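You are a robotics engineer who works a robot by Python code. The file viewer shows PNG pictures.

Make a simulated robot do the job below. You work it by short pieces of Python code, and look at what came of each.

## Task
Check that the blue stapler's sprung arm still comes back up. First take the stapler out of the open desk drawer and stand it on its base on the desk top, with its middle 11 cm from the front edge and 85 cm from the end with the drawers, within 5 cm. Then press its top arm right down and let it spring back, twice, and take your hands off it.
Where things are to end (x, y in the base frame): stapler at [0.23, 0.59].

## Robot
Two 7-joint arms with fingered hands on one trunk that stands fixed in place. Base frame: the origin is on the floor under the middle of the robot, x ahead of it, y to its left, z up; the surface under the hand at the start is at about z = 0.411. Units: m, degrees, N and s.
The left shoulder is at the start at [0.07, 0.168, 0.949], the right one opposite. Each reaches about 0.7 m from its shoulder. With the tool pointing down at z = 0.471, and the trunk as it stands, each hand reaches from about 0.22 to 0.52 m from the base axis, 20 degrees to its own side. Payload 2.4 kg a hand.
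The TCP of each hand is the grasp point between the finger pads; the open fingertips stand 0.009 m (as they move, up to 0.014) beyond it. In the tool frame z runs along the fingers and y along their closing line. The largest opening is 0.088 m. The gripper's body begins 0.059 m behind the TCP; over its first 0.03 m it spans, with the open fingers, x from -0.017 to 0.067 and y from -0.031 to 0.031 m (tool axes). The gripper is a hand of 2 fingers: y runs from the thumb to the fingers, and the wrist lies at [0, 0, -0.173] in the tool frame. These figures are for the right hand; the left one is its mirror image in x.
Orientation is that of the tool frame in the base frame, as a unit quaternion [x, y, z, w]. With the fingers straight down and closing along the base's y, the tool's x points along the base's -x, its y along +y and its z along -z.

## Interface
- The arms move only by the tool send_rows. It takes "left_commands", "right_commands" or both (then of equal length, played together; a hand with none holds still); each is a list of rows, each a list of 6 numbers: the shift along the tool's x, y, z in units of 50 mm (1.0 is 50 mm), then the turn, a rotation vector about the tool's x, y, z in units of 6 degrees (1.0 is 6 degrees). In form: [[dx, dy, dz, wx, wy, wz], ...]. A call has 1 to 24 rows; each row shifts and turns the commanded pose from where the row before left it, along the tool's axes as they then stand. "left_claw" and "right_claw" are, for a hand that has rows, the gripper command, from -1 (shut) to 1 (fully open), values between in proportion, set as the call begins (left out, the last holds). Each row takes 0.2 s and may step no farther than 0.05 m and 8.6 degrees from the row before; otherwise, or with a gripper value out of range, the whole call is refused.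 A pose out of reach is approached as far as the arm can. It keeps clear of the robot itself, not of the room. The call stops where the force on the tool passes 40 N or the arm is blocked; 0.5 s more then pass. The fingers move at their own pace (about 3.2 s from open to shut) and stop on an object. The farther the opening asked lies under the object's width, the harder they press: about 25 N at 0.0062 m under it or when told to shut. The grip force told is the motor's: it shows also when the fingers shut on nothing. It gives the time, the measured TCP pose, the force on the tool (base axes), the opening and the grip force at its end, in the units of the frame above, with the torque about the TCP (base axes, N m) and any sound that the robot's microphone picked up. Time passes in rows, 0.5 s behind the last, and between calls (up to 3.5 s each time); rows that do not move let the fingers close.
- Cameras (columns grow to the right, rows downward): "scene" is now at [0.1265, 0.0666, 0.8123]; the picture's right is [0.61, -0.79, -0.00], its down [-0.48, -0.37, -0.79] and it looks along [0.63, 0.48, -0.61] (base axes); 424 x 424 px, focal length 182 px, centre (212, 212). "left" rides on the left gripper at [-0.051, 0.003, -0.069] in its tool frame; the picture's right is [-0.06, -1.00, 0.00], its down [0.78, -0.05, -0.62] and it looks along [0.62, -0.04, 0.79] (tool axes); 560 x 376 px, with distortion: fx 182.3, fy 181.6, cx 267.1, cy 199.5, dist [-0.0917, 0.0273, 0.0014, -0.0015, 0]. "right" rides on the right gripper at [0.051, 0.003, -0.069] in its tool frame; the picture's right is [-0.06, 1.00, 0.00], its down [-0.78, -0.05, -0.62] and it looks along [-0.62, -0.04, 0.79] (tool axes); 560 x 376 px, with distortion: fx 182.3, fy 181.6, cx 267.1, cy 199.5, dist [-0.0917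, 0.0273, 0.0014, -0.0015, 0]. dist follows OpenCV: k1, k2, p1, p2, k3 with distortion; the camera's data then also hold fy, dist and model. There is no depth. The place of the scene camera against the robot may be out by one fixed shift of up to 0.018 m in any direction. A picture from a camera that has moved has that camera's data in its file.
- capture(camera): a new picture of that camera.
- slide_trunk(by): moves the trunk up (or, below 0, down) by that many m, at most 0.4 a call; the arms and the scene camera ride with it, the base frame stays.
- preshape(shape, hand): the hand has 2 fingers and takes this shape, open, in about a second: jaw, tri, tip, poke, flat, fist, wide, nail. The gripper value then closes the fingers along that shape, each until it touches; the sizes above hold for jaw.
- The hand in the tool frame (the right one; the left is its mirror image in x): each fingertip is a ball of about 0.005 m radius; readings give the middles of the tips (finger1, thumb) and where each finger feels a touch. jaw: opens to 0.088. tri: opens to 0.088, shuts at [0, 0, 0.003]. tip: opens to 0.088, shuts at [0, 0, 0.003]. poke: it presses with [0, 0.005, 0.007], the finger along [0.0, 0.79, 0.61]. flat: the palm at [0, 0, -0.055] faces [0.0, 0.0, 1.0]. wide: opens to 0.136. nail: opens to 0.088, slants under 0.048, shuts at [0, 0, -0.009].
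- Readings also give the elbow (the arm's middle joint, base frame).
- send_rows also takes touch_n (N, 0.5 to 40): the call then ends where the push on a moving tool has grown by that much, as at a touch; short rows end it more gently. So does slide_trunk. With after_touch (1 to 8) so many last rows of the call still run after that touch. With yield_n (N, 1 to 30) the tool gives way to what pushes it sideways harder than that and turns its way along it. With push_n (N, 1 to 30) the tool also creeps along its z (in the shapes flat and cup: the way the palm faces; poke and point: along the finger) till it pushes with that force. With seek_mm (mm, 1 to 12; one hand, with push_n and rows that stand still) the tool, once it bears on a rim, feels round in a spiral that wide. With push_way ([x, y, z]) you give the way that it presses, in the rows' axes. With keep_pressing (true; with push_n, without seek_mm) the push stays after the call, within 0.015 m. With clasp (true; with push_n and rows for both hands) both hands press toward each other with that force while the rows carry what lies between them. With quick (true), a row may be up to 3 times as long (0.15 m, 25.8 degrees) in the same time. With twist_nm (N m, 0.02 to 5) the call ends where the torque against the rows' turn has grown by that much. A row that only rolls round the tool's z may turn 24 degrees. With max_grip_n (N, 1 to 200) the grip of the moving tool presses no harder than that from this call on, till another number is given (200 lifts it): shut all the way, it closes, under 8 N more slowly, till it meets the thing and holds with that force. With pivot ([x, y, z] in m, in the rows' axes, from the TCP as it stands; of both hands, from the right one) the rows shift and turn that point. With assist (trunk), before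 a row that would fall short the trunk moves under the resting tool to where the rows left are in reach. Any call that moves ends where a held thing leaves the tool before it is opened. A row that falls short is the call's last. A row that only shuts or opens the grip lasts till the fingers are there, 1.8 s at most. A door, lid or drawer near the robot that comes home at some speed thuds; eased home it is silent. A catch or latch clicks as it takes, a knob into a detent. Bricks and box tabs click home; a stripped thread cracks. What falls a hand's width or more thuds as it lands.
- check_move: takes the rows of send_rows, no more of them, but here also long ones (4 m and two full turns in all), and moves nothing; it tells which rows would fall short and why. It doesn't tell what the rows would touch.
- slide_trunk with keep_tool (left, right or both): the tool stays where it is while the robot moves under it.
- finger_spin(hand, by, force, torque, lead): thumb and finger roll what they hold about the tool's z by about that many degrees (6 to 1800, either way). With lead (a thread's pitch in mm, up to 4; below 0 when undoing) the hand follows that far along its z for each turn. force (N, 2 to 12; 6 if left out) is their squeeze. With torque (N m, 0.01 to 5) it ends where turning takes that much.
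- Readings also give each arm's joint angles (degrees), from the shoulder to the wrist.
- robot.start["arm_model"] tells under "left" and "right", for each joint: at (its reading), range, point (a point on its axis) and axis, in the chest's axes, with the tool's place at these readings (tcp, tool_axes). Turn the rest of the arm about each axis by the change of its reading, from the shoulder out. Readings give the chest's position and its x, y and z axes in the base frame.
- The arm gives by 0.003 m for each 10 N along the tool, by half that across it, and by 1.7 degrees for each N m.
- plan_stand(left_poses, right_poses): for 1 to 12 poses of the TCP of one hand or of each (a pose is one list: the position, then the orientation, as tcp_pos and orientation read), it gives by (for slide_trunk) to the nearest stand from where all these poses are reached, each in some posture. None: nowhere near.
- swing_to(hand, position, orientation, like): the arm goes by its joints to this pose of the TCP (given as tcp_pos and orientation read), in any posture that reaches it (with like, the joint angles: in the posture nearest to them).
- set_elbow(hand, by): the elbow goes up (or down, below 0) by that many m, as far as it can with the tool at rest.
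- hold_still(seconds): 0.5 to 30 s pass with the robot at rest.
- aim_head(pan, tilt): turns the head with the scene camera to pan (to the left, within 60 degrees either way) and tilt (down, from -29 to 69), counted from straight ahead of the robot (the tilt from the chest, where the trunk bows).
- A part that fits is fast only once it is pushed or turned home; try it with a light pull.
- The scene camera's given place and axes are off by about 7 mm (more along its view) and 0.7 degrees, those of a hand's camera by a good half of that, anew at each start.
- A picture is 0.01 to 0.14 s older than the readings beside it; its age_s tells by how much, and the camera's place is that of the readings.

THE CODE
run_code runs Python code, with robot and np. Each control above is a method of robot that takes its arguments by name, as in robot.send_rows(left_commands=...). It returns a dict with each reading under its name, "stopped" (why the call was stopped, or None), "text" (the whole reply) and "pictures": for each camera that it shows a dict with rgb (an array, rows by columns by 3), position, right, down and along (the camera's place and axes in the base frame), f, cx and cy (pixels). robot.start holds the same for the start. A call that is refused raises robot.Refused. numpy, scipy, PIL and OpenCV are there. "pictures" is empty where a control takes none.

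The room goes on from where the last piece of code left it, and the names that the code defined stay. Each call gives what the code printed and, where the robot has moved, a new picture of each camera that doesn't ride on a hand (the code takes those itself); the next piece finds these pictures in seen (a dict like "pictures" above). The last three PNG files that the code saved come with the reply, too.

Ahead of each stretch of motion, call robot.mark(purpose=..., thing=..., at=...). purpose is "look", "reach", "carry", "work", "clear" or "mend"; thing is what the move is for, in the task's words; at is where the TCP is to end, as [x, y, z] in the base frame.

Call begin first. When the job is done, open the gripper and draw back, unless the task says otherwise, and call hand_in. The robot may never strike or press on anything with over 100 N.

Request:
begin()

```text
The code runs in /workdir/runs/start0.
t: 0.0
left_tcp_pos: [0.346, 0.3553, 0.982]
left_orientation: [0.0, 1.0, -0.001, -0.001]
left_wrist_force: [0.3, 0.0, -0.6]
left_moment: [0.03, 0.01, -0.01]
left_finger_gap: 0.0881
left_grip_force: 0.1
left_shape: jaw
left_fingertips: [[0.0001, 0.0494, 0.0031], [0.0, -0.0497, 0.0033]]
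left_joint angles: [166.4, 71.7, -124.6, 96.0, 111.5, -115.5, 113.3]
left_elbow: [0.1296, 0.419, 1.0396]
right_tcp_pos: [0.3565, -0.026, 1.0254]
right_orientation: [0.0, 1.0, -0.001, 0.0]
right_wrist_force: [0.1, 0.7, 0.3]
right_moment: [0.01, 0.0, 0.01]
right_finger_gap: 0.0881
right_grip_force: 0.1
right_shape: jaw
right_fingertips: [[0.0006, 0.0492, 0.0037], [-0.0001, -0.0489, 0.0026]]
right_joint angles: [130.1, 21.2, -72.1, 91.3, 120.0, -115.1, -8.8]
right_elbow: [0.2958, -0.2418, 1.0829]
trunk travel left (down, up): [-0.182, 0.668]
chest position: [0.0549, 0.0025, 0.9532]
chest axes: [[0.9791, -0.0003, -0.2034], [0.0, 1.0, -0.0013], [0.2034, 0.0013, 0.9791]]
head pan, tilt: [37.5, 37.2]
at 0 s; pictures: scene
```

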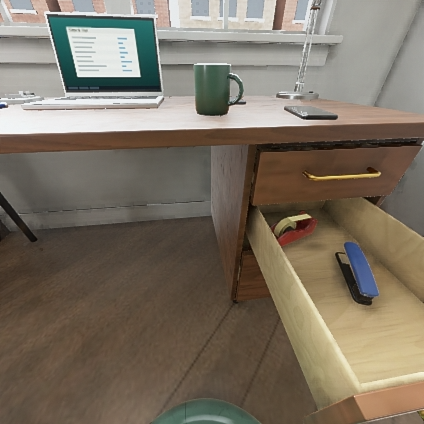

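```python
from PIL import Image
import json
print({k:v for k,v in robot.start.items() if k not in('pictures','text')})
P={}
for c in ['scene','left','right']:
    r=robot.capture(camera=c)
    p=r['pictures'][c]; P[c]=p
    print(c,{k:v for k,v in p.items() if k!='rgb'})
    im=Image.fromarray(p['rgb']); im=im.resize((im.width*2,im.height*2),Image.LANCZOS); im.save(c+'.png')
```

```text
{'stopped': None, 't': 0.0, 'left_tcp_pos': [0.346, 0.3553, 0.982], 'left_orientation': [0.0, 1.0, -0.001, -0.001], 'left_wrist_force': [0.3, 0.0, -0.6], 'left_moment': [0.03, 0.01, -0.01], 'left_finger_gap': 0.0881, 'left_grip_force': 0.1, 'left_shape': 'jaw', 'left_fingertips': [[0.0001, 0.0494, 0.0031], [0.0, -0.0497, 0.0033]], 'left_joint angles': [166.4, 71.7, -124.6, 96.0, 111.5, -115.5, 113.3], 'left_elbow': [0.1296, 0.419, 1.0396], 'right_tcp_pos': [0.3565, -0.026, 1.0254], 'right_orientation': [0.0, 1.0, -0.001, 0.0], 'right_wrist_force': [0.1, 0.7, 0.3], 'right_moment': [0.01, 0.0, 0.01], 'right_finger_gap': 0.0881, 'right_grip_force': 0.1, 'right_shape': 'jaw', 'right_fingertips': [[0.0006, 0.0492, 0.0037], [-0.0001, -0.0489, 0.0026]], 'right_joint angles': [130.1, 21.2, -72.1, 91.3, 120.0, -115.1, -8.8], 'right_elbow': [0.2958, -0.2418, 1.0829], 'trunk travel left (down, up)': [-0.182, 0.668], 'chest position': [0.0549, 0.0025, 0.9532], 'chest axes': [[0.9791, -0.0003, -0.2034], [0.0, 1.0, -0.0013], [0.2034, 0.0013, 0.9791]], 'head pan, tilt': [37.5, 37.2], 'arm_model': {'left': {'at': [166.39, 71.66, -124.63, 96.02, 111.53, -115.54, 113.3], 'range': [[-66.0, 170.0], [-23.0, 147.0], [-147.0, 147.0], [2.0, 144.0], [-164.0, 164.0], [-115.0, 115.0], [-172.0, 172.0]], 'point': [[0.0164, 0.1025, 0.0], [0.0164, 0.1666, 0.0001], [0.0223, 0.2436, 0.025], [0.0562, 0.416, 0.1004], [0.118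, 0.4126, 0.1579], [0.2405, 0.3519, 0.2584], [0.2519, 0.352, 0.2046]], 'axis': [[0.0003, -1.0, -0.0013], [-0.9728, -0.0006, 0.2317], [-0.0726, -0.9488, -0.3073], [0.6755, 0.1799, -0.7151], [-0.7221, 0.3576, -0.5922], [-0.3868, -0.9184, -0.0831], [-0.2061, -0.0017, 0.9785]], 'slides': [False, False, False, False, False, False, False], 'tcp': [0.2762, 0.3522, 0.0891], 'tool_axes': [[-0.9785, 0.0001, -0.2061], [-0.0003, 1.0, 0.0017], [0.2061, 0.0017, -0.9785]]}, 'right': {'at': [130.12, 21.22, -72.11, 91.26, 120.02, -115.13, -8.84], 'range': [[-66.0, 170.0], [-23.0, 147.0], [-147.0, 147.0], [2.0, 144.0], [-164.0, 164.0], [-115.0, 115.0], [-172.0, 172.0]], 'point': [[0.0165, -0.105, -0.0002], [0.0165, -0.1691, -0.0003], [0.0741, -0.1985, 0.0486], [0.2104, -0.2427, 0.1753], [0.2338, -0.1807, 0.2276], [0.2419, -0.0289, 0.3031], [0.2533, -0.0289, 0.2493]], 'axis': [[0.0003, -1.0, -0.0013], [0.6472, 0.0011, -0.7623], [0.7107, -0.3625, 0.6029], [-0.7006, -0.2873, 0.6532], [0.0479, 0.8944, 0.4448], [0.967, -0.1531, 0.2038], [0.2063, 0.0007, -0.9785]], 'slides': [False, False, False, False, False, False, False], 'tcp': [0.2776, -0.0288, 0.1338], 'tool_axes': [[-0.9785, -0.0006, -0.2063], [-0.0007, 1.0, 0.0006], [0.2063, 0.0007, -0.9785]]}}}
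scene {'position': array([0.1265, 0.0666, 0.8123]), 'right': array([ 0.6088, -0.7933, -0.0012]), 'down': array([-0.4826, -0.3691, -0.7943]), 'along': array([ 0.6297,  0.4841, -0.6076]), 'f': 182.2, 'cx': 212.0, 'cy': 212.0, 'age_s': 0.033}
left {'position': array([0.397 , 0.358 , 1.0506]), 'right': array([ 6.050e-02, -9.982e-01, -4.000e-04]), 'down': array([-0.7834, -0.0477,  0.6198]), 'along': array([-0.6186, -0.0373, -0.7848]), 'f': 182.3, 'cx': 267.1, 'cy': 199.5, 'fy': 181.6, 'dist': array([-0.0917,  0.0273,  0.0014, -0.0015,  0.    ]), 'model': 'radial', 'age_s': 0.039}
right {'position': array([ 0.3049, -0.0227,  1.0934]), 'right': array([ 0.0596,  0.9982, -0.003 ]), 'down': array([ 0.7851, -0.0452,  0.6177]), 'along': array([ 0.6165, -0.0392, -0.7864]), 'f': 182.3, 'cx': 267.1, 'cy': 199.5, 'fy': 181.6, 'dist': array([-0.0917,  0.0273,  0.0014, -0.0015,  0.    ]), 'model': 'radial', 'age_s': 0.05}
at 0 s; pictures: scene.png, left.png, right.png
```

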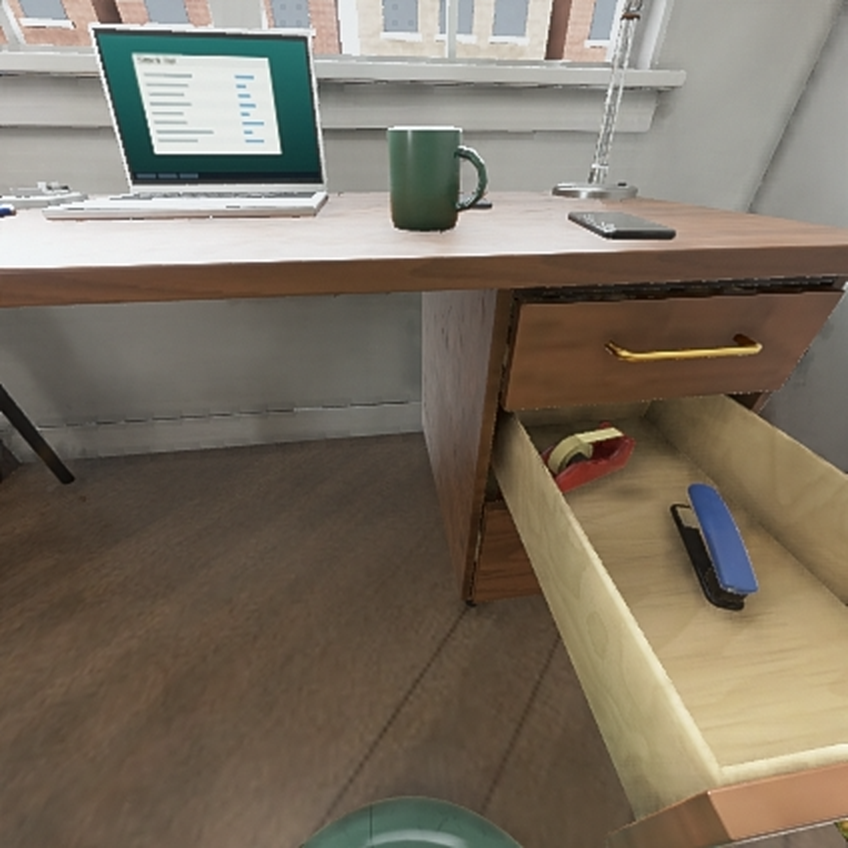

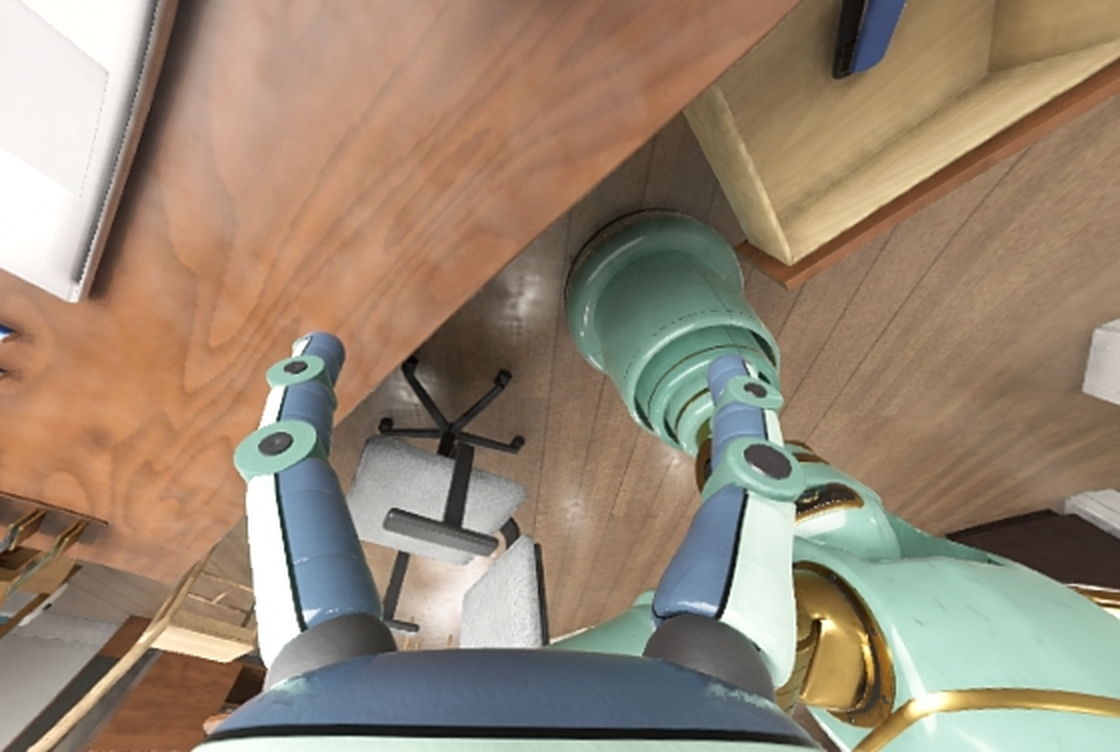

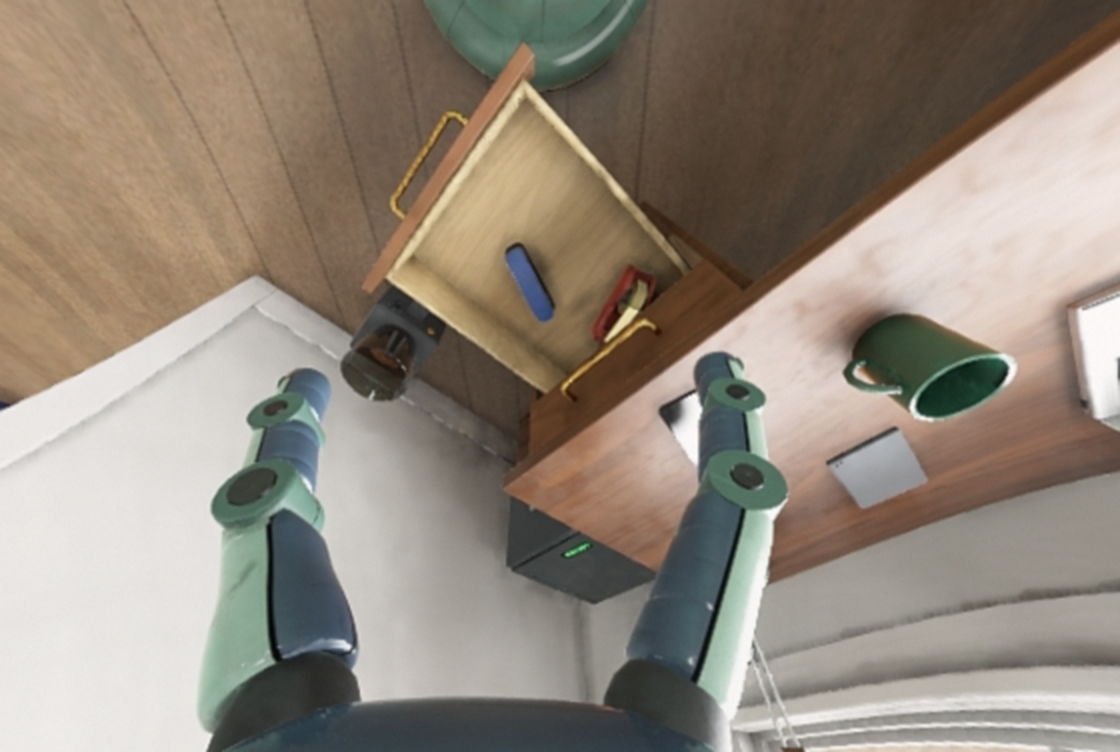

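```python
import cv2
from scipy.spatial.transform import Rotation as Rot
def ray(p,u,v):
    if 'dist' in p:
        K=np.array([[p['f'],0,p['cx']],[0,p['fy'],p['cy']],[0,0,1]])
        x,y=cv2.undistortPointsIter(np.array([[[u,v]]],float),K,np.array(p['dist']),None,None,(3,100,1e-9))[0,0]
    else:
        x=(u-p['cx'])/p['f']; y=(v-p['cy'])/p['f']
    d=np.array(p['along'])+x*np.array(p['right'])+y*np.array(p['down'])
    return np.array(p['position']),d/np.linalg.norm(d)
def onz(p,u,v,z):
    o,d=ray(p,u,v); return o+d*(z-o[2])/d[2]
def tri(*obs):
    A=np.zeros((3,3));b=np.zeros(3);R=[]
    for p,u,v in obs:
        o,d=ray(p,u,v);M=np.eye(3)-np.outer(d,d);A+=M;b+=M@o;R.append((o,M))
    x=np.linalg.solve(A,b)
    return x.round(4),[round(float(np.linalg.norm(M@(x-o))),4) for o,M in R]
def proj(p,X):
    X=np.atleast_2d(X)-np.array(p['position'])
    c=np.stack([X@p['right'],X@p['down'],X@p['along']],1)
    if 'dist' in p:
        K=np.array([[p['f'],0,p['cx']],[0,p['fy'],p['cy']],[0,0,1]])
        return cv2.projectPoints(c,np.zeros(3),np.zeros(3),K,np.array(p['dist']))[0][:,0]
    return np.stack([p['cx']+p['f']*c[:,0]/c[:,2],p['cy']+p['f']*c[:,1]/c[:,2]],1)
from PIL import ImageDraw
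def crop(p,box,name,s=8,step=10,pts=None):
    x0,y0,x1,y1=box
    im=Image.fromarray(p['rgb']).crop(box).resize(((x1-x0)*s,(y1-y0)*s),Image.BICUBIC)
    d=ImageDraw.Draw(im)
    for x in range((x0//step+1)*step,x1,step):
        X=(x-x0+.5)*s; d.line([X,0,X,8],fill='yellow'); d.text((X-8,9),str(x),fill='yellow')
    for y in range((y0//step+1)*step,y1,step):
        Y=(y-y0+.5)*s; d.line([0,Y,8,Y],fill='yellow'); d.text((10,Y-5),str(y),fill='yellow')
    if pts is not None:
        for u,v in pts:
            X=(u-x0+.5)*s;Y=(v-y0+.5)*s; d.ellipse([X-3,Y-3,X+3,Y+3],outline='red')
    im.save(name)
crop(P['scene'],(310,220,410,320),'a.png')
crop(P['right'],(220,95,320,195),'b.png')
crop(P['left'],(390,0,490,80),'c.png')
```

```text
at 0 s; pictures: a.png, b.png, c.png
```

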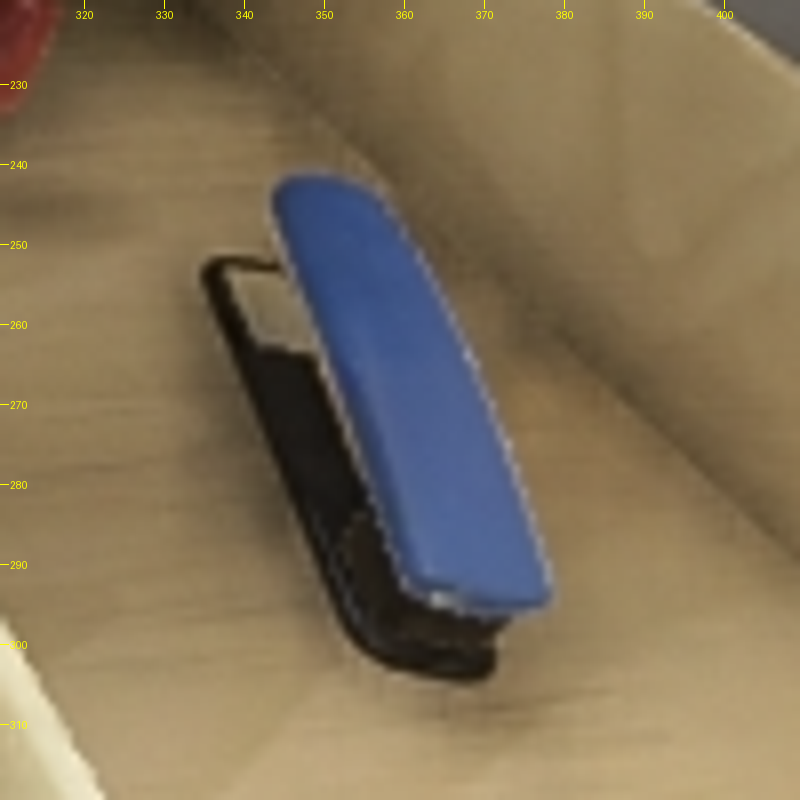

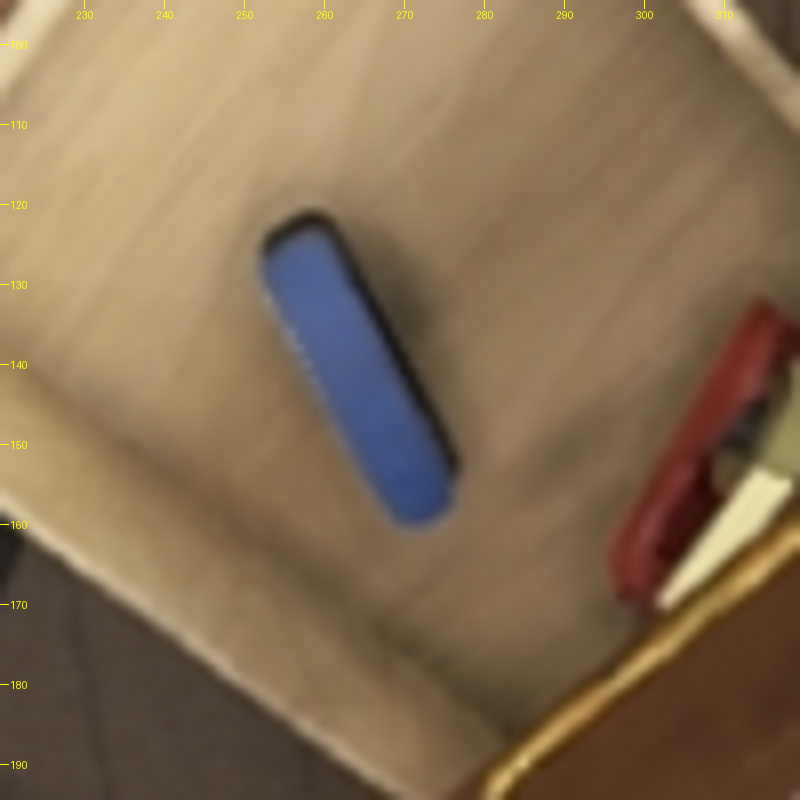

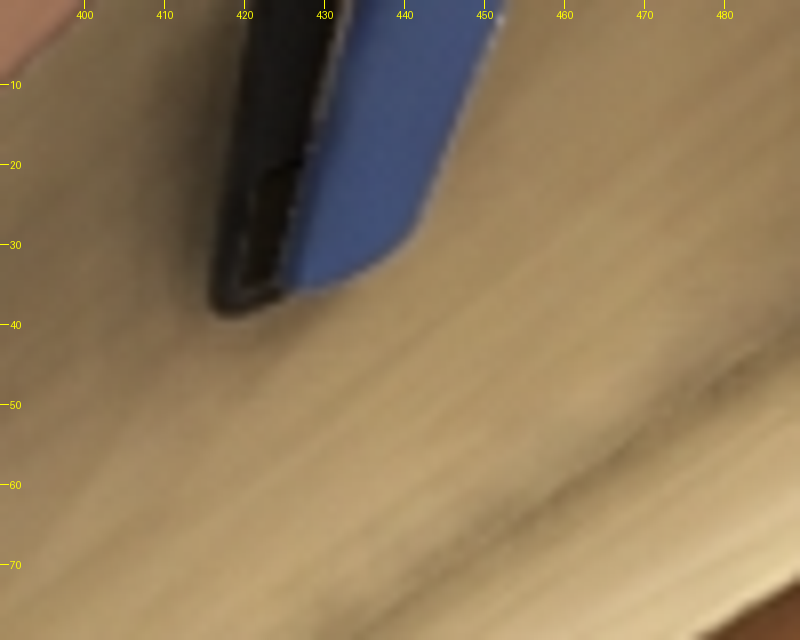

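```python
S,L,R_=P['scene'],P['left'],P['right']
print('rear blue mid',tri((S,370,294.5),(R_,256,124.5),(L,435,33)))
print('rear blue mid hands',tri((R_,256,124.5),(L,435,33)))
print('front blue',tri((S,349,241.5),(R_,272.5,159.5)))
print('rear base corner',tri((S,355,301),(R_,259.5,121),(L,417,38.5)))
print('drawer inner corner',tri((S,360,385),(R_,262.5,43.5),(L,395.5,131)))
print('drawer front tip',tri((S,306,418),(R_,262,21.5),(L,368,122)))
for z in (0.411,):
    print(onz(S,335,253,z),onz(S,354,301,z),onz(S,370,304,z))
    print(onz(R_,259.5,121,z),onz(R_,277,153,z))
crop(S,(150,40,424,170),'a.png',s=4,step=20)
crop(R_,(230,100,560,310),'b.png',s=3,step=20)
crop(L,(0,0,420,280),'c.png',s=2,step=20)
```

```text
rear blue mid (array([ 0.4895, -0.0754,  0.4365]), [0.0019, 0.0067, 0.0059])
rear blue mid hands (array([ 0.4897, -0.0754,  0.4337]), [0.0062, 0.0062])
front blue (array([ 0.6124, -0.0193,  0.4565]), [0.0031, 0.0031])
rear base corner (array([ 0.4859, -0.0632,  0.3976]), [0.0033, 0.0046, 0.0037])
drawer inner corner (array([ 0.2636, -0.0343,  0.5267]), [0.0059, 0.0029, 0.0043])
drawer front tip (array([ 0.229 , -0.0283,  0.3806]), [0.0115, 0.0306, 0.0219])
[ 0.60169375 -0.00197024  0.411     ] [ 0.47621789 -0.06003409  0.411     ] [ 0.48974142 -0.08848327  0.411     ]
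[ 0.47780767 -0.06226957  0.411     ] [ 0.60588164 -0.00310359  0.411     ]
at 0 s; pictures: a.png, b.png, c.png
```

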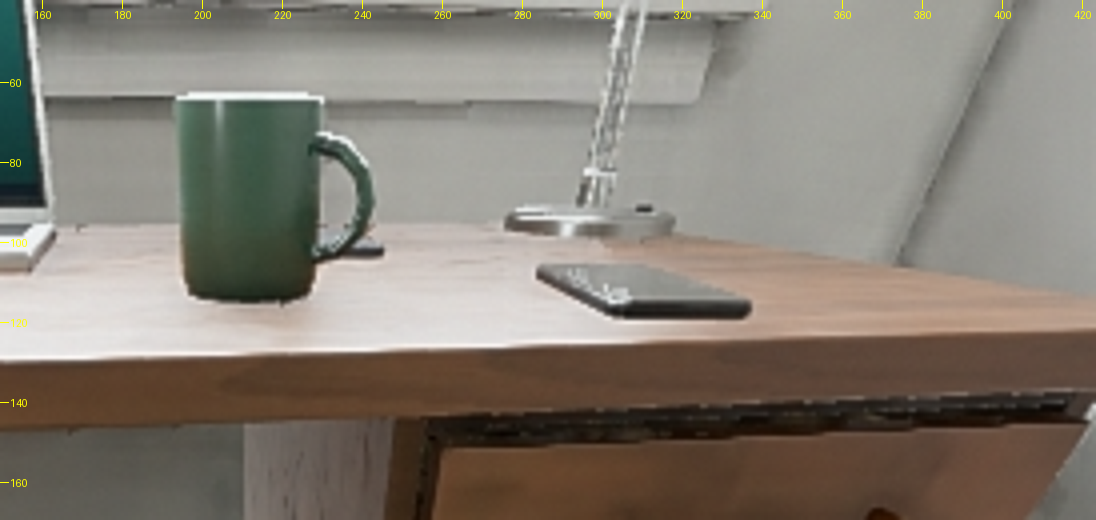

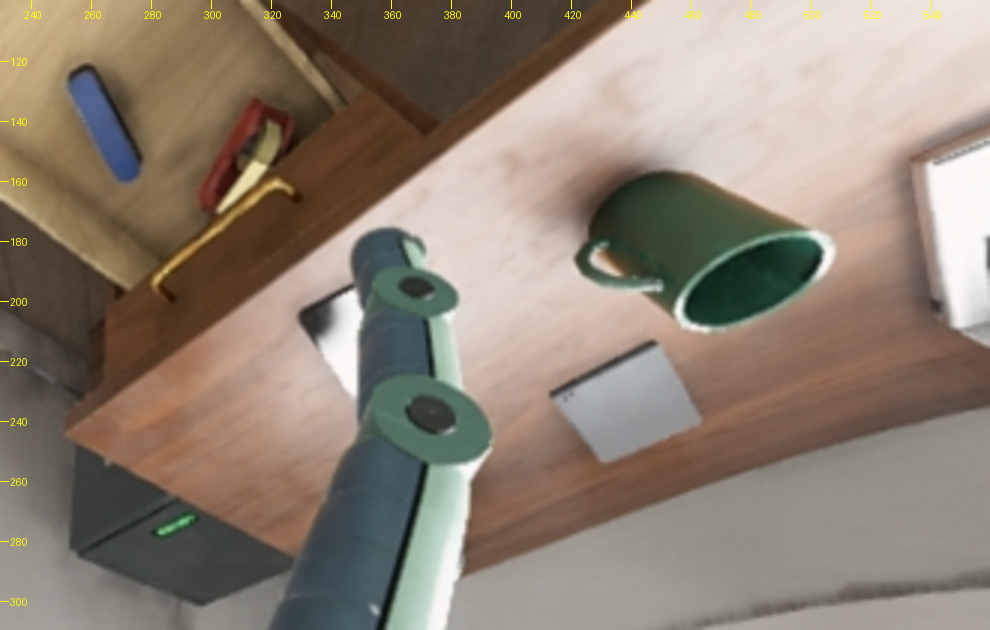

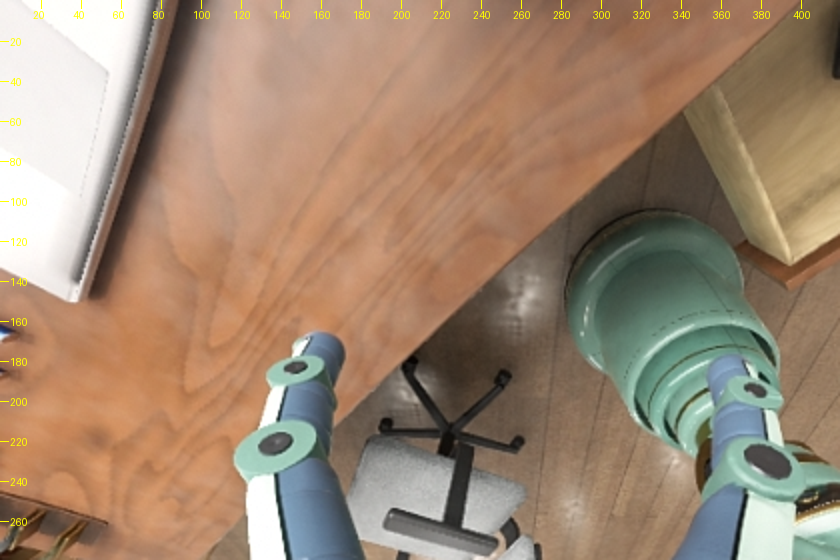

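```python
for z in (0.72,0.73,0.74,0.75,0.76):
    print(z)
    print(' R edge',onz(R_,251.5,244,z).round(3),onz(R_,447,100,z).round(3),onz(R_,559,27,z).round(3),' end',onz(R_,326,284,z).round(3))
    print(' L edge',onz(L,400,0,z).round(3),onz(L,340,56,z).round(3),onz(L,175,206,z).round(3))
    print(' S edge',onz(S,423,121.5,z).round(3),onz(S,150,129.7,z).round(3),onz(S,0,134,z).round(3))
print('laptop right corner',tri((S,157,106),(R_,533,153)))
print('laptop left corner',tri((S,22,109),(L,42,149)))
print('mug top',tri((S,212,63),(R_,480.5,192.5)))
print('phone',tri((S,337,117),(R_,329,205)))
print('handle',tri((S,305,174),(R_,328,165)),tri((S,369,170),(R_,287,199)))
print('handle bar',tri((S,311,178),(R_,322,160.5)),tri((S,379,175),(R_,281.5,194)))
```

```text
0.72
 R edge [ 0.779 -0.103  0.72 ] [0.373 0.319 0.72 ] [0.295 0.411 0.72 ]  end [1.073 0.183 0.72 ]
 L edge [0.476 0.19  0.72 ] [0.415 0.251 0.72 ] [0.103 0.564 0.72 ]
 S edge [ 0.804 -0.042  0.72 ] [0.365 0.409 0.72 ] [0.171 0.609 0.72 ]
0.73
 R edge [ 0.766 -0.101  0.73 ] [0.371 0.31  0.73 ] [0.296 0.4   0.73 ]  end [1.052 0.178 0.73 ]
 L edge [0.474 0.196 0.73 ] [0.414 0.254 0.73 ] [0.112 0.558 0.73 ]
 S edge [ 0.731 -0.03   0.73 ] [0.339 0.372 0.73 ] [0.166 0.551 0.73 ]
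0.74
 R edge [ 0.753 -0.099  0.74 ] [0.369 0.301 0.74 ] [0.296 0.388 0.74 ]  end [1.031 0.172 0.74 ]
 L edge [0.472 0.201 0.74 ] [0.414 0.257 0.74 ] [0.121 0.552 0.74 ]
 S edge [ 0.657 -0.018  0.74 ] [0.313 0.335 0.74 ] [0.161 0.492 0.74 ]
0.75
 R edge [ 0.741 -0.096  0.75 ] [0.367 0.292 0.75 ] [0.296 0.376 0.75 ]  end [1.011 0.167 0.75 ]
 L edge [0.469 0.206 0.75 ] [0.413 0.26  0.75 ] [0.13  0.546 0.75 ]
 S edge [ 0.584 -0.006  0.75 ] [0.287 0.298 0.75 ] [0.156 0.433 0.75 ]
0.76
 R edge [ 0.728 -0.094  0.76 ] [0.365 0.283 0.76 ] [0.296 0.365 0.76 ]  end [0.99  0.161 0.76 ]
 L edge [0.467 0.211 0.76 ] [0.412 0.264 0.76 ] [0.138 0.539 0.76 ]
 S edge [0.51  0.005 0.76 ] [0.261 0.26  0.76 ] [0.152 0.374 0.76 ]
laptop right corner (array([0.4854, 0.5334, 0.7418]), [0.0025, 0.0025])
laptop left corner (array([0.2503, 0.774 , 0.7397]), [0.001, 0.001])
mug top (array([0.5167, 0.3698, 0.8304]), [0.0036, 0.0036])
phone (array([0.6084, 0.116 , 0.7403]), [0.0003, 0.0003])
handle (array([0.5513, 0.1321, 0.6323]), [0.0019, 0.0019]) (array([0.6698, 0.018 , 0.6297]), [0.0005, 0.0005])
handle bar (array([0.5363, 0.1146, 0.633 ]), [0.0004, 0.0004]) (array([ 6.472e-01, -3.000e-04,  6.314e-01]), [0.0012, 0.0012])
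at 0 s; pictures: none, as the robot has not moved
```

```python
def ori(yaw,pitch=0,roll=0):
    # yaw: about base z from the 'straight down' pose; pitch>0: fingers lean toward the yaw direction (wrist back)
    return Rot.from_euler('z',yaw,degrees=True)*Rot.from_euler('y',-pitch,degrees=True)*Rot.from_euler('x',roll,degrees=True)*Rot.from_quat([0,1,0,0])
def pose(p,R): return [float(v) for v in list(p)+list(R.as_quat())]
g=[0.54,-0.052,0.43]
for flip in (0,180):
  for pitch in (0,15,30,45):
    Rg=ori(24.5,pitch)*Rot.from_euler('z',flip,degrees=True)
    r=robot.plan_stand(left_poses=[pose(g,Rg)])
    print(flip,pitch,Rg.apply([0,0,1]).round(2),r['text'])
```

```text
0 0 [ 0.  0. -1.] by: None
0 15 [ 0.24  0.11 -0.97] by: None
0 30 [ 0.45  0.21 -0.87] by: None
0 45 [ 0.64  0.29 -0.71] by: None
180 0 [ 0.  0. -1.] by: None
180 15 [ 0.24  0.11 -0.97] by: None
180 30 [ 0.45  0.21 -0.87] by: None
180 45 [ 0.64  0.29 -0.71] by: None
at 0 s; pictures: scene
```

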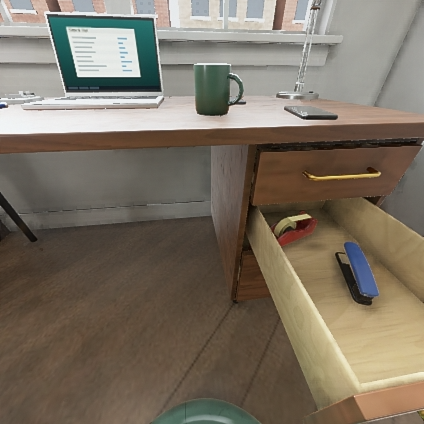

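```python
st=robot.start
def cur(r,h): return np.array(r[h+'_tcp_pos']),Rot.from_quat(r[h+'_orientation'])
def row(p0,R0,p1,R1):
    return [float(v) for v in list(R0.inv().apply(np.array(p1)-p0)/0.05)+list((R0.inv()*R1).as_rotvec(degrees=True)/6)]
for h in('left','right'):
  p0,R0=cur(st,h)
  for pitch in (0,30):
    Rg=ori(24.5,pitch)
    r=robot.plan_stand(**{h+'_poses':[pose(g,Rg)]})
    print(h,pitch,r['text'])
    r=robot.check_move(**{h+'_commands':[row(p0,R0,g,Rg)]})
    print(r['text'])
for yaw in (0,45,90,135):
    print(yaw,robot.plan_stand(left_poses=[pose([0.23,0.59,0.76],ori(yaw,0))])['text'],robot.plan_stand(right_poses=[pose([0.23,0.59,0.76],ori(yaw,45))])['text'])
```

```text
left 0 by: None
left hand would fall short: row 1 (row 1: the arm is stretched; short by 0.126 m and 4.0 degrees; the last pose is in reach with the trunk moved by -0.15 m; with assist the robot looks for a place from which the rows are in reach)
left fingertips at the last pose, as now bent (base frame): [[0.52, -0.008, 0.427], [0.561, -0.098, 0.427]]
left 30 by: None
left hand would fall short: row 1 (row 1: the arm is stretched; short by 0.081 m and 5.0 degrees; the last pose is in reach with the trunk moved by -0.1 m; with assist the robot looks for a place from which the rows are in reach)
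left fingertips at the last pose, as now bent (base frame): [[0.521, -0.007, 0.427], [0.562, -0.097, 0.427]]
right 0 by: None
right hand would fall short: row 1 (row 1: the arm is stretched; short by 0.096 m and 4.0 degrees; the last pose is in reach with the trunk moved by -0.1 m; with assist the robot looks for a place from which the rows are in reach)
right fingertips at the last pose, as now bent (base frame): [[0.519, -0.008, 0.427], [0.559, -0.097, 0.428]]
right 30 by: -0.1
right hand would fall short: row 1 (row 1: the arm is stretched; short by 0.024 m and 1.0 degrees; the last pose is in reach with the trunk moved by -0.1 m; with assist the robot looks for a place from which the rows are in reach)
right fingertips at the last pose, as now bent (base frame): [[0.521, -0.007, 0.428], [0.561, -0.096, 0.428]]
0 by: 0.0 by: None
45 by: 0.0 by: None
90 by: 0.0 by: None
135 by: 0.0 by: None
at 0 s; pictures: scene
```

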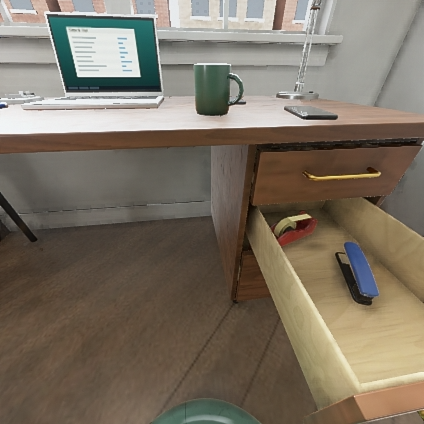

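```python
import re
p0,R0=cur(st,'left')
def probe(p,R,h='left'):
    p0,R0=cur(st,h)
    t=robot.check_move(**{h+'_commands':[row(p0,R0,p,R)]})['text'].split('\n')[0]
    m=re.search(r'short by ([\d.]+)',t); n=re.search(r'trunk moved by ([-\d.]+)',t)
    return (m and m.group(1), n and n.group(1), robot.plan_stand(**{h+'_poses':[pose(p,R)]})['text'])
for pitch in (0,20,40):
  for z in (0.43,0.47,0.52,0.58):
    print(pitch,z,probe([0.54,-0.052,z],ori(24.5,pitch)))
for x in (0.55,0.6,0.65,0.7,0.75,0.8):
    print('right x',x,probe([x,-0.3,0.6],ori(0,0),'right'))
for z in (0.3,0.25,0.2,0.15,0.1):
    print('right z',z,probe([0.2,-0.3,z],ori(0,0),'right'))
```

```text
0 0.43 ('0.126', '-0.15', 'by: None')
0 0.47 ('0.101', '-0.15', 'by: None')
0 0.52 ('0.072', '-0.1', 'by: None')
0 0.58 ('0.041', '-0.1', 'by: None')
20 0.43 ('0.089', '-0.15', 'by: None')
20 0.47 ('0.066', '-0.15', 'by: None')
20 0.52 ('0.035', '-0.15', 'by: -0.1')
20 0.58 ('0.005', '-0.1', 'by: -0.1')
40 0.43 ('0.077', '-0.15', 'by: None')
40 0.47 ('0.053', '-0.15', 'by: None')
40 0.52 ('0.023', '-0.1', 'by: -0.1')
40 0.58 (None, None, 'by: -0.1')
right x 0.55 ('0.007', '-0.1', 'by: -0.1')
right x 0.6 ('0.071', '-0.15', 'by: None')
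right x 0.65 ('0.133', None, 'by: None')
right x 0.7 ('0.193', None, 'by: None')
right x 0.75 ('0.255', None, 'by: None')
right x 0.8 ('0.312', None, 'by: None')
right z 0.3 (None, None, 'by: -0.1')
right z 0.25 ('0.051', '-0.1', 'by: -0.1')
right z 0.2 ('0.094', '-0.15', 'by: None')
right z 0.15 ('0.143', '-0.15', 'by: None')
right z 0.1 ('0.193', None, 'by: None')
at 0 s; pictures: scene
```

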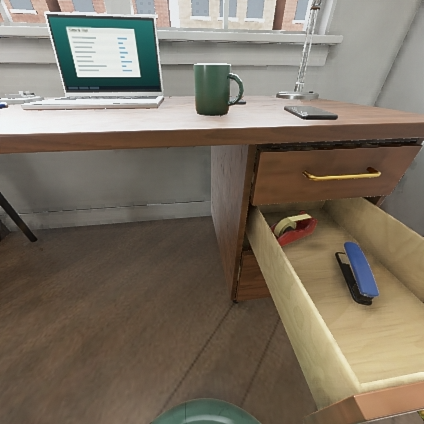

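```python
from scipy.optimize import least_squares
from scipy.spatial.transform import Slerp
AM=st['arm_model']
def fk(h,q,cp,CA):
    m=AM[h]; Rm=np.eye(3); t=np.zeros(3); pts=[]
    for i in range(7):
        a=np.array(m['axis'][i]);pt=np.array(m['point'][i])
        pts.append(Rm@pt+t)
        Ri=Rot.from_rotvec(a/np.linalg.norm(a)*np.radians(q[i]-m['at'][i])).as_matrix()
        t=Rm@(pt-Ri@pt)+t; Rm=Rm@Ri
    C=np.array(CA).T
    p=C@(Rm@np.array(m['tcp'])+t)+cp
    Rt=C@Rm@np.array(m['tool_axes']).T
    return p,Rot.from_matrix(Rt),np.array(pts)@C.T+cp
cp0=np.array(st['chest position']);CA0=np.array(st['chest axes'])
for h in('left','right'):
    p,R,pts=fk(h,st[h+'_joint angles'],cp0,CA0);print(p,R.as_quat(),'\n',pts.round(3))
def ik(h,p,R,q0,cp,CA,w=0.0003):
    rg=np.array(AM[h]['range']); q0=np.clip(q0,rg[:,0]+1e-3,rg[:,1]-1e-3)
    mid=rg.mean(1);half=(rg[:,1]-rg[:,0])/2
    def f(q):
        a,B,_=fk(h,q,cp,CA)
        return np.r_[(a-p)*10,(B*R.inv()).as_rotvec()*2,w*(q-q0),0.01*((q-mid)/half)**3]
    s=least_squares(f,q0,bounds=(rg[:,0],rg[:,1]))
    return s.x,np.linalg.norm(s.fun[:3])/10
def chest(by):
    k=-by/0.15; th=11.7+k*15 if by<0 else max(0,11.7+k*15)
    return np.array([0.27*np.sin(np.radians(th)),0.0025,0.9532+by]),Rot.from_euler('y',th,degrees=True).as_matrix().T
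def sim(h,way,q=None,n=8):
    q=np.array(st[h+'_joint angles']) if q is None else q
    for a,b in zip(way[:-1],way[1:]):
        sl=Slerp([0,1],Rot.concatenate([a[1],b[1]]));em=0
        for s in np.linspace(0,1,n+1)[1:]:
            cp,CA=chest(a[2]+(b[2]-a[2])*s)
            q,e=ik(h,np.array(a[0])*(1-s)+np.array(b[0])*s,sl(s),q,cp,CA);em=max(em,e)
        print('  ',np.round(b[0],3),q.round(0),'err',round(em,4),'elbow',fk(h,q,cp,CA)[2][3].round(2))
p0,R0=cur(st,'left')
for pitch in (0,15):
  for py in (60,90,135):
    print(pitch,py)
    sim('left',[(p0,R0,0),([0.45,-0.03,0.76],ori(24.5,pitch),0),([0.45,-0.03,0.61],ori(24.5,pitch),-0.15),(g,ori(24.5,pitch),-0.15),([0.45,-0.03,0.61],ori(24.5,pitch),-0.15),([0.45,-0.03,0.8],ori(24.5,pitch),0),([0.28,0.3,0.83],ori((24.5+py)/2,pitch),0),([0.23,0.59,0.76],ori(py,pitch),0)])
```

```text
[0.34356545 0.35487674 0.98387887] [-2.89219120e-04  9.99997604e-01 -1.64021914e-04  2.16379883e-03] 
 [[0.071 0.105 0.95 ]
 [0.071 0.169 0.95 ]
 [0.082 0.246 0.973]
 [0.13  0.419 1.039]
 [0.202 0.415 1.083]
 [0.343 0.355 1.157]
 [0.343 0.355 1.102]]
[ 0.35384332 -0.02600729  1.02762195] [-3.27411861e-04  9.99998575e-01 -2.70178940e-04  1.63390214e-03] 
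 [[ 0.071 -0.103  0.95 ]
 [ 0.071 -0.167  0.95 ]
 [ 0.137 -0.196  0.986]
 [ 0.297 -0.24   1.082]
 [ 0.33  -0.178  1.129]
 [ 0.353 -0.026  1.201]
 [ 0.354 -0.026  1.146]]
0 60
   [ 0.45 -0.03  0.76] [ 130.   -2. -136.   82.  133.  -55.  172.] err 0.0 elbow [0.32 0.14 1.06]
   [ 0.45 -0.03  0.61] [ 160.   -9. -144.  101.  148.  -39.  172.] err 0.0 elbow [0.34 0.11 0.96]
   [ 0.54  -0.052  0.43 ] [ 108.  -10. -133.   47.  114.  -55.  167.] err 0.0011 elbow [0.39 0.1  0.74]
   [ 0.45 -0.03  0.61] [ 160.   -9. -144.  101.  148.  -39.  172.] err 0.0011 elbow [0.34 0.11 0.96]
   [ 0.45 -0.03  0.8 ] [ 133.    1. -131.   82.  133.  -61.  172.] err 0.0 elbow [0.31 0.15 1.08]
   [0.28 0.3  0.83] [ 108.   95.  -83.  134.  100. -100.  172.] err 0.012 elbow [0.08 0.44 0.95]
   [0.23 0.59 0.76] [ 86. 104. -85.  73.  96. -82. 119.] err 0.0 elbow [0.03 0.44 0.96]
0 90
   [ 0.45 -0.03  0.76] [ 130.   -2. -136.   82.  133.  -55.  172.] err 0.0 elbow [0.32 0.14 1.06]
   [ 0.45 -0.03  0.61] [ 160.   -9. -144.  101.  148.  -39.  172.] err 0.0 elbow [0.34 0.11 0.96]
   [ 0.54  -0.052  0.43 ] [ 108.  -10. -133.   47.  114.  -55.  167.] err 0.0011 elbow [0.39 0.1  0.74]
   [ 0.45 -0.03  0.61] [ 160.   -9. -144.  101.  148.  -39.  172.] err 0.0011 elbow [0.34 0.11 0.96]
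   [ 0.45 -0.03  0.8 ] [ 133.    1. -131.   82.  133.  -61.  172.] err 0.0 elbow [0.31 0.15 1.08]
   [0.28 0.3  0.83] [ 18. 135. -18. 134. 120. -55. 172.] err 0.0273 elbow [0.08 0.37 1.14]
   [0.23 0.59 0.76] [ 31. 111. -56.  73. 122. -65. 142.] err 0.0 elbow [0.06 0.43 1.03]
0 135
   [ 0.45 -0.03  0.76] [ 130.   -2. -136.   82.  133.  -55.  172.] err 0.0 elbow [0.32 0.14 1.06]
   [ 0.45 -0.03  0.61] [ 160.   -9. -144.  101.  148.  -39.  172.] err 0.0 elbow [0.34 0.11 0.96]
   [ 0.54  -0.052  0.43 ] [ 108.  -10. -133.   47.  114.  -55.  167.] err 0.0011 elbow [0.39 0.1  0.74]
   [ 0.45 -0.03  0.61] [ 160.   -9. -144.  101.  148.  -39.  172.] err 0.0011 elbow [0.34 0.11 0.96]
   [ 0.45 -0.03  0.8 ] [ 133.    1. -131.   82.  133.  -61.  172.] err 0.0 elbow [0.31 0.15 1.08]
   [0.28 0.3  0.83] [ 12. 147. -25. 132. 140. -43. 172.] err 0.0532 elbow [0.09 0.33 1.17]
   [0.23 0.59 0.76] [ -0. 121. -52.  73. 153. -53. 172.] err 0.0048 elbow [0.11 0.41 1.06]
15 60
   [ 0.45 -0.03  0.76] [ 140.  -13. -147.   87.  139.  -44.  172.] err 0.0075 elbow [0.29 0.09 1.09]
   [ 0.45 -0.03  0.61] [ 170.  -21. -147.  105.  152.  -33.  172.] err 0.0147 elbow [0.3  0.06 0.98]
   [ 0.54  -0.052  0.43 ] [ 110.  -19. -147.   45.  118.  -50.  172.] err 0.0183 elbow [0.38 0.07 0.74]
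   [ 0.45 -0.03  0.61] [ 170.  -21. -147.  105.  152.  -33.  172.] err 0.0183 elbow [0.3  0.06 0.98]
   [ 0.45 -0.03  0.8 ] [ 147.  -14. -147.   90.  143.  -45.  172.] err 0.0137 elbow [0.27 0.09 1.12]
   [0.28 0.3  0.83] [ 170.  105. -138.  144.   83. -110.  172.] err 0.0284 elbow [0.07 0.44 0.9 ]
   [0.23 0.59 0.76] [ 113.  114. -100.   90.   76.  -78.  128.] err 0.0 elbow [-0.01  0.43  0.93]
15 90
   [ 0.45 -0.03  0.76] [ 140.  -13. -147.   87.  139.  -44.  172.] err 0.0075 elbow [0.29 0.09 1.09]
   [ 0.45 -0.03  0.61] [ 170.  -21. -147.  105.  152.  -33.  172.] err 0.0147 elbow [0.3  0.06 0.98]
   [ 0.54  -0.052  0.43 ] [ 110.  -19. -147.   45.  118.  -50.  172.] err 0.0183 elbow [0.38 0.07 0.74]
   [ 0.45 -0.03  0.61] [ 170.  -21. -147.  105.  152.  -33.  172.] err 0.0183 elbow [0.3  0.06 0.98]
   [ 0.45 -0.03  0.8 ] [ 147.  -14. -147.   90.  143.  -45.  172.] err 0.0137 elbow [0.27 0.09 1.12]
   [0.28 0.3  0.83] [ 170.  114. -135.  143.   77. -115.  172.] err 0.0448 elbow [0.06 0.42 0.86]
   [0.23 0.59 0.76] [ 122.  111. -106.   89.   69.  -88.  159.] err 0.021 elbow [0.01 0.43 0.92]
15 135
   [ 0.45 -0.03  0.76] [ 140.  -13. -147.   87.  139.  -44.  172.] err 0.0075 elbow [0.29 0.09 1.09]
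   [ 0.45 -0.03  0.61] [ 170.  -21. -147.  105.  152.  -33.  172.] err 0.0147 elbow [0.3  0.06 0.98]
   [ 0.54  -0.052  0.43 ] [ 110.  -19. -147.   45.  118.  -50.  172.] err 0.0183 elbow [0.38 0.07 0.74]
   [ 0.45 -0.03  0.61] [ 170.  -21. -147.  105.  152.  -33.  172.] err 0.0183 elbow [0.3  0.06 0.98]
   [ 0.45 -0.03  0.8 ] [ 147.  -14. -147.   90.  143.  -45.  172.] err 0.0137 elbow [0.27 0.09 1.12]
   [0.28 0.3  0.83] [ 14. 147. -25. 132. 132. -44. 172.] err 0.0592 elbow [0.09 0.33 1.17]
   [0.23 0.59 0.76] [-23. 134. -51.  80. 164. -42. 172.] err 0.0232 elbow [0.18 0.38 1.08]
at 0 s; pictures: none, as the robot has not moved
```

```python
def orf(yaw,pitch=0,roll=0): return ori(yaw,pitch,roll)*Rot.from_euler('z',180,degrees=True)
for pitch in (0,15,25):
  for py in (60,100,135):
    print(pitch,py)
    sim('left',[(p0,R0,0),([0.47,-0.05,0.74],orf(24.5,pitch),0),([0.47,-0.05,0.59],orf(24.5,pitch),-0.15),(g,orf(24.5,pitch),-0.15),([0.47,-0.03,0.61],orf(24.5,pitch),-0.15),([0.45,-0.03,0.8],orf(24.5,pitch),0),([0.34,0.3,0.83],orf((24.5+py)/2,pitch),0),([0.23,0.59,0.76],orf(py,pitch),0)])
```

```text
0 60
   [ 0.47 -0.05  0.74] [ 104.    4. -102.   70.   96.  -80.   -0.] err 0.0 elbow [0.34 0.16 0.95]
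   [ 0.47 -0.05  0.59] [116.  10. -96.  92.  89. -84.  16.] err 0.0 elbow [0.41 0.19 0.79]
   [ 0.54  -0.052  0.43 ] [ 94.  -4. -98.  47.  77. -71. -11.] err 0.0 elbow [0.38 0.12 0.69]
   [ 0.47 -0.03  0.61] [115.  15. -91.  96.  89. -89.  16.] err 0.0 elbow [0.4  0.21 0.79]
   [ 0.45 -0.03  0.8 ] [109.  11. -96.  82.  98. -87.   5.] err 0.0 elbow [0.34 0.2  0.98]
   [0.34 0.3  0.83] [117.  83. -94. 121.  97. -98.  -9.] err 0.0 elbow [0.13 0.43 0.96]
   [0.23 0.59 0.76] [ 95. 104. -90.  73.  93. -85. -61.] err 0.0 elbow [0.03 0.44 0.95]
0 100
   [ 0.47 -0.05  0.74] [ 104.    4. -102.   70.   96.  -80.   -0.] err 0.0 elbow [0.34 0.16 0.95]
   [ 0.47 -0.05  0.59] [116.  10. -96.  92.  89. -84.  16.] err 0.0 elbow [0.41 0.19 0.79]
   [ 0.54  -0.052  0.43 ] [ 94.  -4. -98.  47.  77. -71. -11.] err 0.0 elbow [0.38 0.12 0.69]
   [ 0.47 -0.03  0.61] [115.  15. -91.  96.  89. -89.  16.] err 0.0 elbow [0.4  0.21 0.79]
   [ 0.45 -0.03  0.8 ] [109.  11. -96.  82.  98. -87.   5.] err 0.0 elbow [0.34 0.2  0.98]
   [0.34 0.3  0.83] [117.  83. -95. 121.  97. -98.  11.] err 0.0 elbow [0.13 0.43 0.96]
   [0.23 0.59 0.76] [ 95. 104. -90.  73.  93. -85. -21.] err 0.0 elbow [0.03 0.44 0.95]
0 135
   [ 0.47 -0.05  0.74] [ 104.    4. -102.   70.   96.  -80.   -0.] err 0.0 elbow [0.34 0.16 0.95]
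   [ 0.47 -0.05  0.59] [116.  10. -96.  92.  89. -84.  16.] err 0.0 elbow [0.41 0.19 0.79]
   [ 0.54  -0.052  0.43 ] [ 94.  -4. -98.  47.  77. -71. -11.] err 0.0 elbow [0.38 0.12 0.69]
   [ 0.47 -0.03  0.61] [115.  15. -91.  96.  89. -89.  16.] err 0.0 elbow [0.4  0.21 0.79]
   [ 0.45 -0.03  0.8 ] [109.  11. -96.  82.  98. -87.   5.] err 0.0 elbow [0.34 0.2  0.98]
   [0.34 0.3  0.83] [117.  83. -95. 121.  97. -98.  29.] err 0.0 elbow [0.13 0.43 0.96]
   [0.23 0.59 0.76] [ 95. 104. -90.  73.  93. -85.  14.] err 0.0 elbow [0.03 0.44 0.95]
15 60
   [ 0.47 -0.05  0.74] [ 108.    3. -108.   81.   84.  -77.   14.] err 0.0 elbow [0.34 0.16 0.97]
   [ 0.47 -0.05  0.59] [ 119.    7. -101.   99.   78.  -86.   28.] err 0.0 elbow [0.41 0.18 0.8 ]
   [ 0.54  -0.052  0.43 ] [  95.   -2. -103.   60.   61.  -70.    7.] err 0.0 elbow [0.38 0.13 0.69]
   [ 0.47 -0.03  0.61] [117.  12. -95. 103.  76. -92.  26.] err 0.0 elbow [0.41 0.2  0.8 ]
   [ 0.45 -0.03  0.8 ] [ 113.   10. -100.   91.   86.  -86.   16.] err 0.0 elbow [0.34 0.19 1.  ]
   [0.34 0.3  0.83] [121.  85. -98. 132.  84. -97.  -1.] err 0.0 elbow [0.12 0.44 0.96]
   [0.23 0.59 0.76] [ 99. 113. -94.  90.  82. -72. -51.] err 0.0 elbow [-0.01  0.43  0.95]
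15 100
   [ 0.47 -0.05  0.74] [ 108.    3. -108.   81.   84.  -77.   14.] err 0.0 elbow [0.34 0.16 0.97]
   [ 0.47 -0.05  0.59] [ 119.    7. -101.   99.   78.  -86.   28.] err 0.0 elbow [0.41 0.18 0.8 ]
   [ 0.54  -0.052  0.43 ] [  95.   -2. -103.   60.   61.  -70.    7.] err 0.0 elbow [0.38 0.13 0.69]
   [ 0.47 -0.03  0.61] [117.  12. -95. 103.  76. -92.  26.] err 0.0 elbow [0.41 0.2  0.8 ]
   [ 0.45 -0.03  0.8 ] [ 113.   10. -100.   91.   86.  -86.   16.] err 0.0 elbow [0.34 0.19 1.  ]
   [0.34 0.3  0.83] [ 123.   81. -101.  130.   85. -101.   20.] err 0.0 elbow [0.14 0.43 0.97]
   [0.23 0.59 0.76] [ 97. 108. -92.  88.  77. -81.  -8.] err 0.0 elbow [0.01 0.43 0.95]
15 135
   [ 0.47 -0.05  0.74] [ 108.    3. -108.   81.   84.  -77.   14.] err 0.0 elbow [0.34 0.16 0.97]
   [ 0.47 -0.05  0.59] [ 119.    7. -101.   99.   78.  -86.   28.] err 0.0 elbow [0.41 0.18 0.8 ]
   [ 0.54  -0.052  0.43 ] [  95.   -2. -103.   60.   61.  -70.    7.] err 0.0 elbow [0.38 0.13 0.69]
   [ 0.47 -0.03  0.61] [117.  12. -95. 103.  76. -92.  26.] err 0.0 elbow [0.41 0.2  0.8 ]
   [ 0.45 -0.03  0.8 ] [ 113.   10. -100.   91.   86.  -86.   16.] err 0.0 elbow [0.34 0.19 1.  ]
   [0.34 0.3  0.83] [ 124.   78. -104.  128.   87. -103.   38.] err 0.0 elbow [0.15 0.43 0.98]
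   [0.23 0.59 0.76] [ 97. 102. -92.  80.  78. -90.  24.] err 0.0 elbow [0.04 0.44 0.95]
25 60
   [ 0.47 -0.05  0.74] [ 110.    1. -112.   86.   76.  -78.   23.] err 0.0 elbow [0.34 0.15 0.98]
   [ 0.47 -0.05  0.59] [ 121.    4. -104.  102.   70.  -89.   35.] err 0.0 elbow [0.41 0.16 0.81]
   [ 0.54  -0.052  0.43 ] [  95.   -3. -107.   64.   50.  -73.   17.] err 0.0 elbow [0.38 0.13 0.69]
   [ 0.47 -0.03  0.61] [118.  10. -98. 107.  68. -96.  32.] err 0.0 elbow [0.41 0.19 0.8 ]
   [ 0.45 -0.03  0.8 ] [ 115.    8. -103.   96.   79.  -87.   23.] err 0.0 elbow [0.34 0.18 1.01]
   [0.34 0.3  0.83] [ 123.   85. -102.  139.   73.  -97.    4.] err 0.0 elbow [0.12 0.44 0.96]
   [0.23 0.59 0.76] [101. 118. -97.  99.  71. -64. -44.] err 0.0 elbow [-0.03  0.42  0.95]
25 100
   [ 0.47 -0.05  0.74] [ 110.    1. -112.   86.   76.  -78.   23.] err 0.0 elbow [0.34 0.15 0.98]
   [ 0.47 -0.05  0.59] [ 121.    4. -104.  102.   70.  -89.   35.] err 0.0 elbow [0.41 0.16 0.81]
   [ 0.54  -0.052  0.43 ] [  95.   -3. -107.   64.   50.  -73.   17.] err 0.0 elbow [0.38 0.13 0.69]
   [ 0.47 -0.03  0.61] [118.  10. -98. 107.  68. -96.  32.] err 0.0 elbow [0.41 0.19 0.8 ]
   [ 0.45 -0.03  0.8 ] [ 115.    8. -103.   96.   79.  -87.   23.] err 0.0 elbow [0.34 0.18 1.01]
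   [0.34 0.3  0.83] [ 126.   79. -107.  136.   76. -103.   26.] err 0.0 elbow [0.15 0.43 0.98]
   [0.23 0.59 0.76] [ 98. 109. -95.  96.  65. -81.   0.] err 0.0 elbow [0.01 0.43 0.95]
25 135
   [ 0.47 -0.05  0.74] [ 110.    1. -112.   86.   76.  -78.   23.] err 0.0 elbow [0.34 0.15 0.98]
   [ 0.47 -0.05  0.59] [ 121.    4. -104.  102.   70.  -89.   35.] err 0.0 elbow [0.41 0.16 0.81]
   [ 0.54  -0.052  0.43 ] [  95.   -3. -107.   64.   50.  -73.   17.] err 0.0 elbow [0.38 0.13 0.69]
   [ 0.47 -0.03  0.61] [118.  10. -98. 107.  68. -96.  32.] err 0.0 elbow [0.41 0.19 0.8 ]
   [ 0.45 -0.03  0.8 ] [ 115.    8. -103.   96.   79.  -87.   23.] err 0.0 elbow [0.34 0.18 1.01]
   [0.34 0.3  0.83] [ 129.   73. -111.  131.   81. -107.   44.] err 0.0 elbow [0.17 0.42 0.99]
   [0.23 0.59 0.76] [ 99. 100. -95.  83.  69. -95.  29.] err 0.0 elbow [0.05 0.44 0.95]
at 0 s; pictures: none, as the robot has not moved
```

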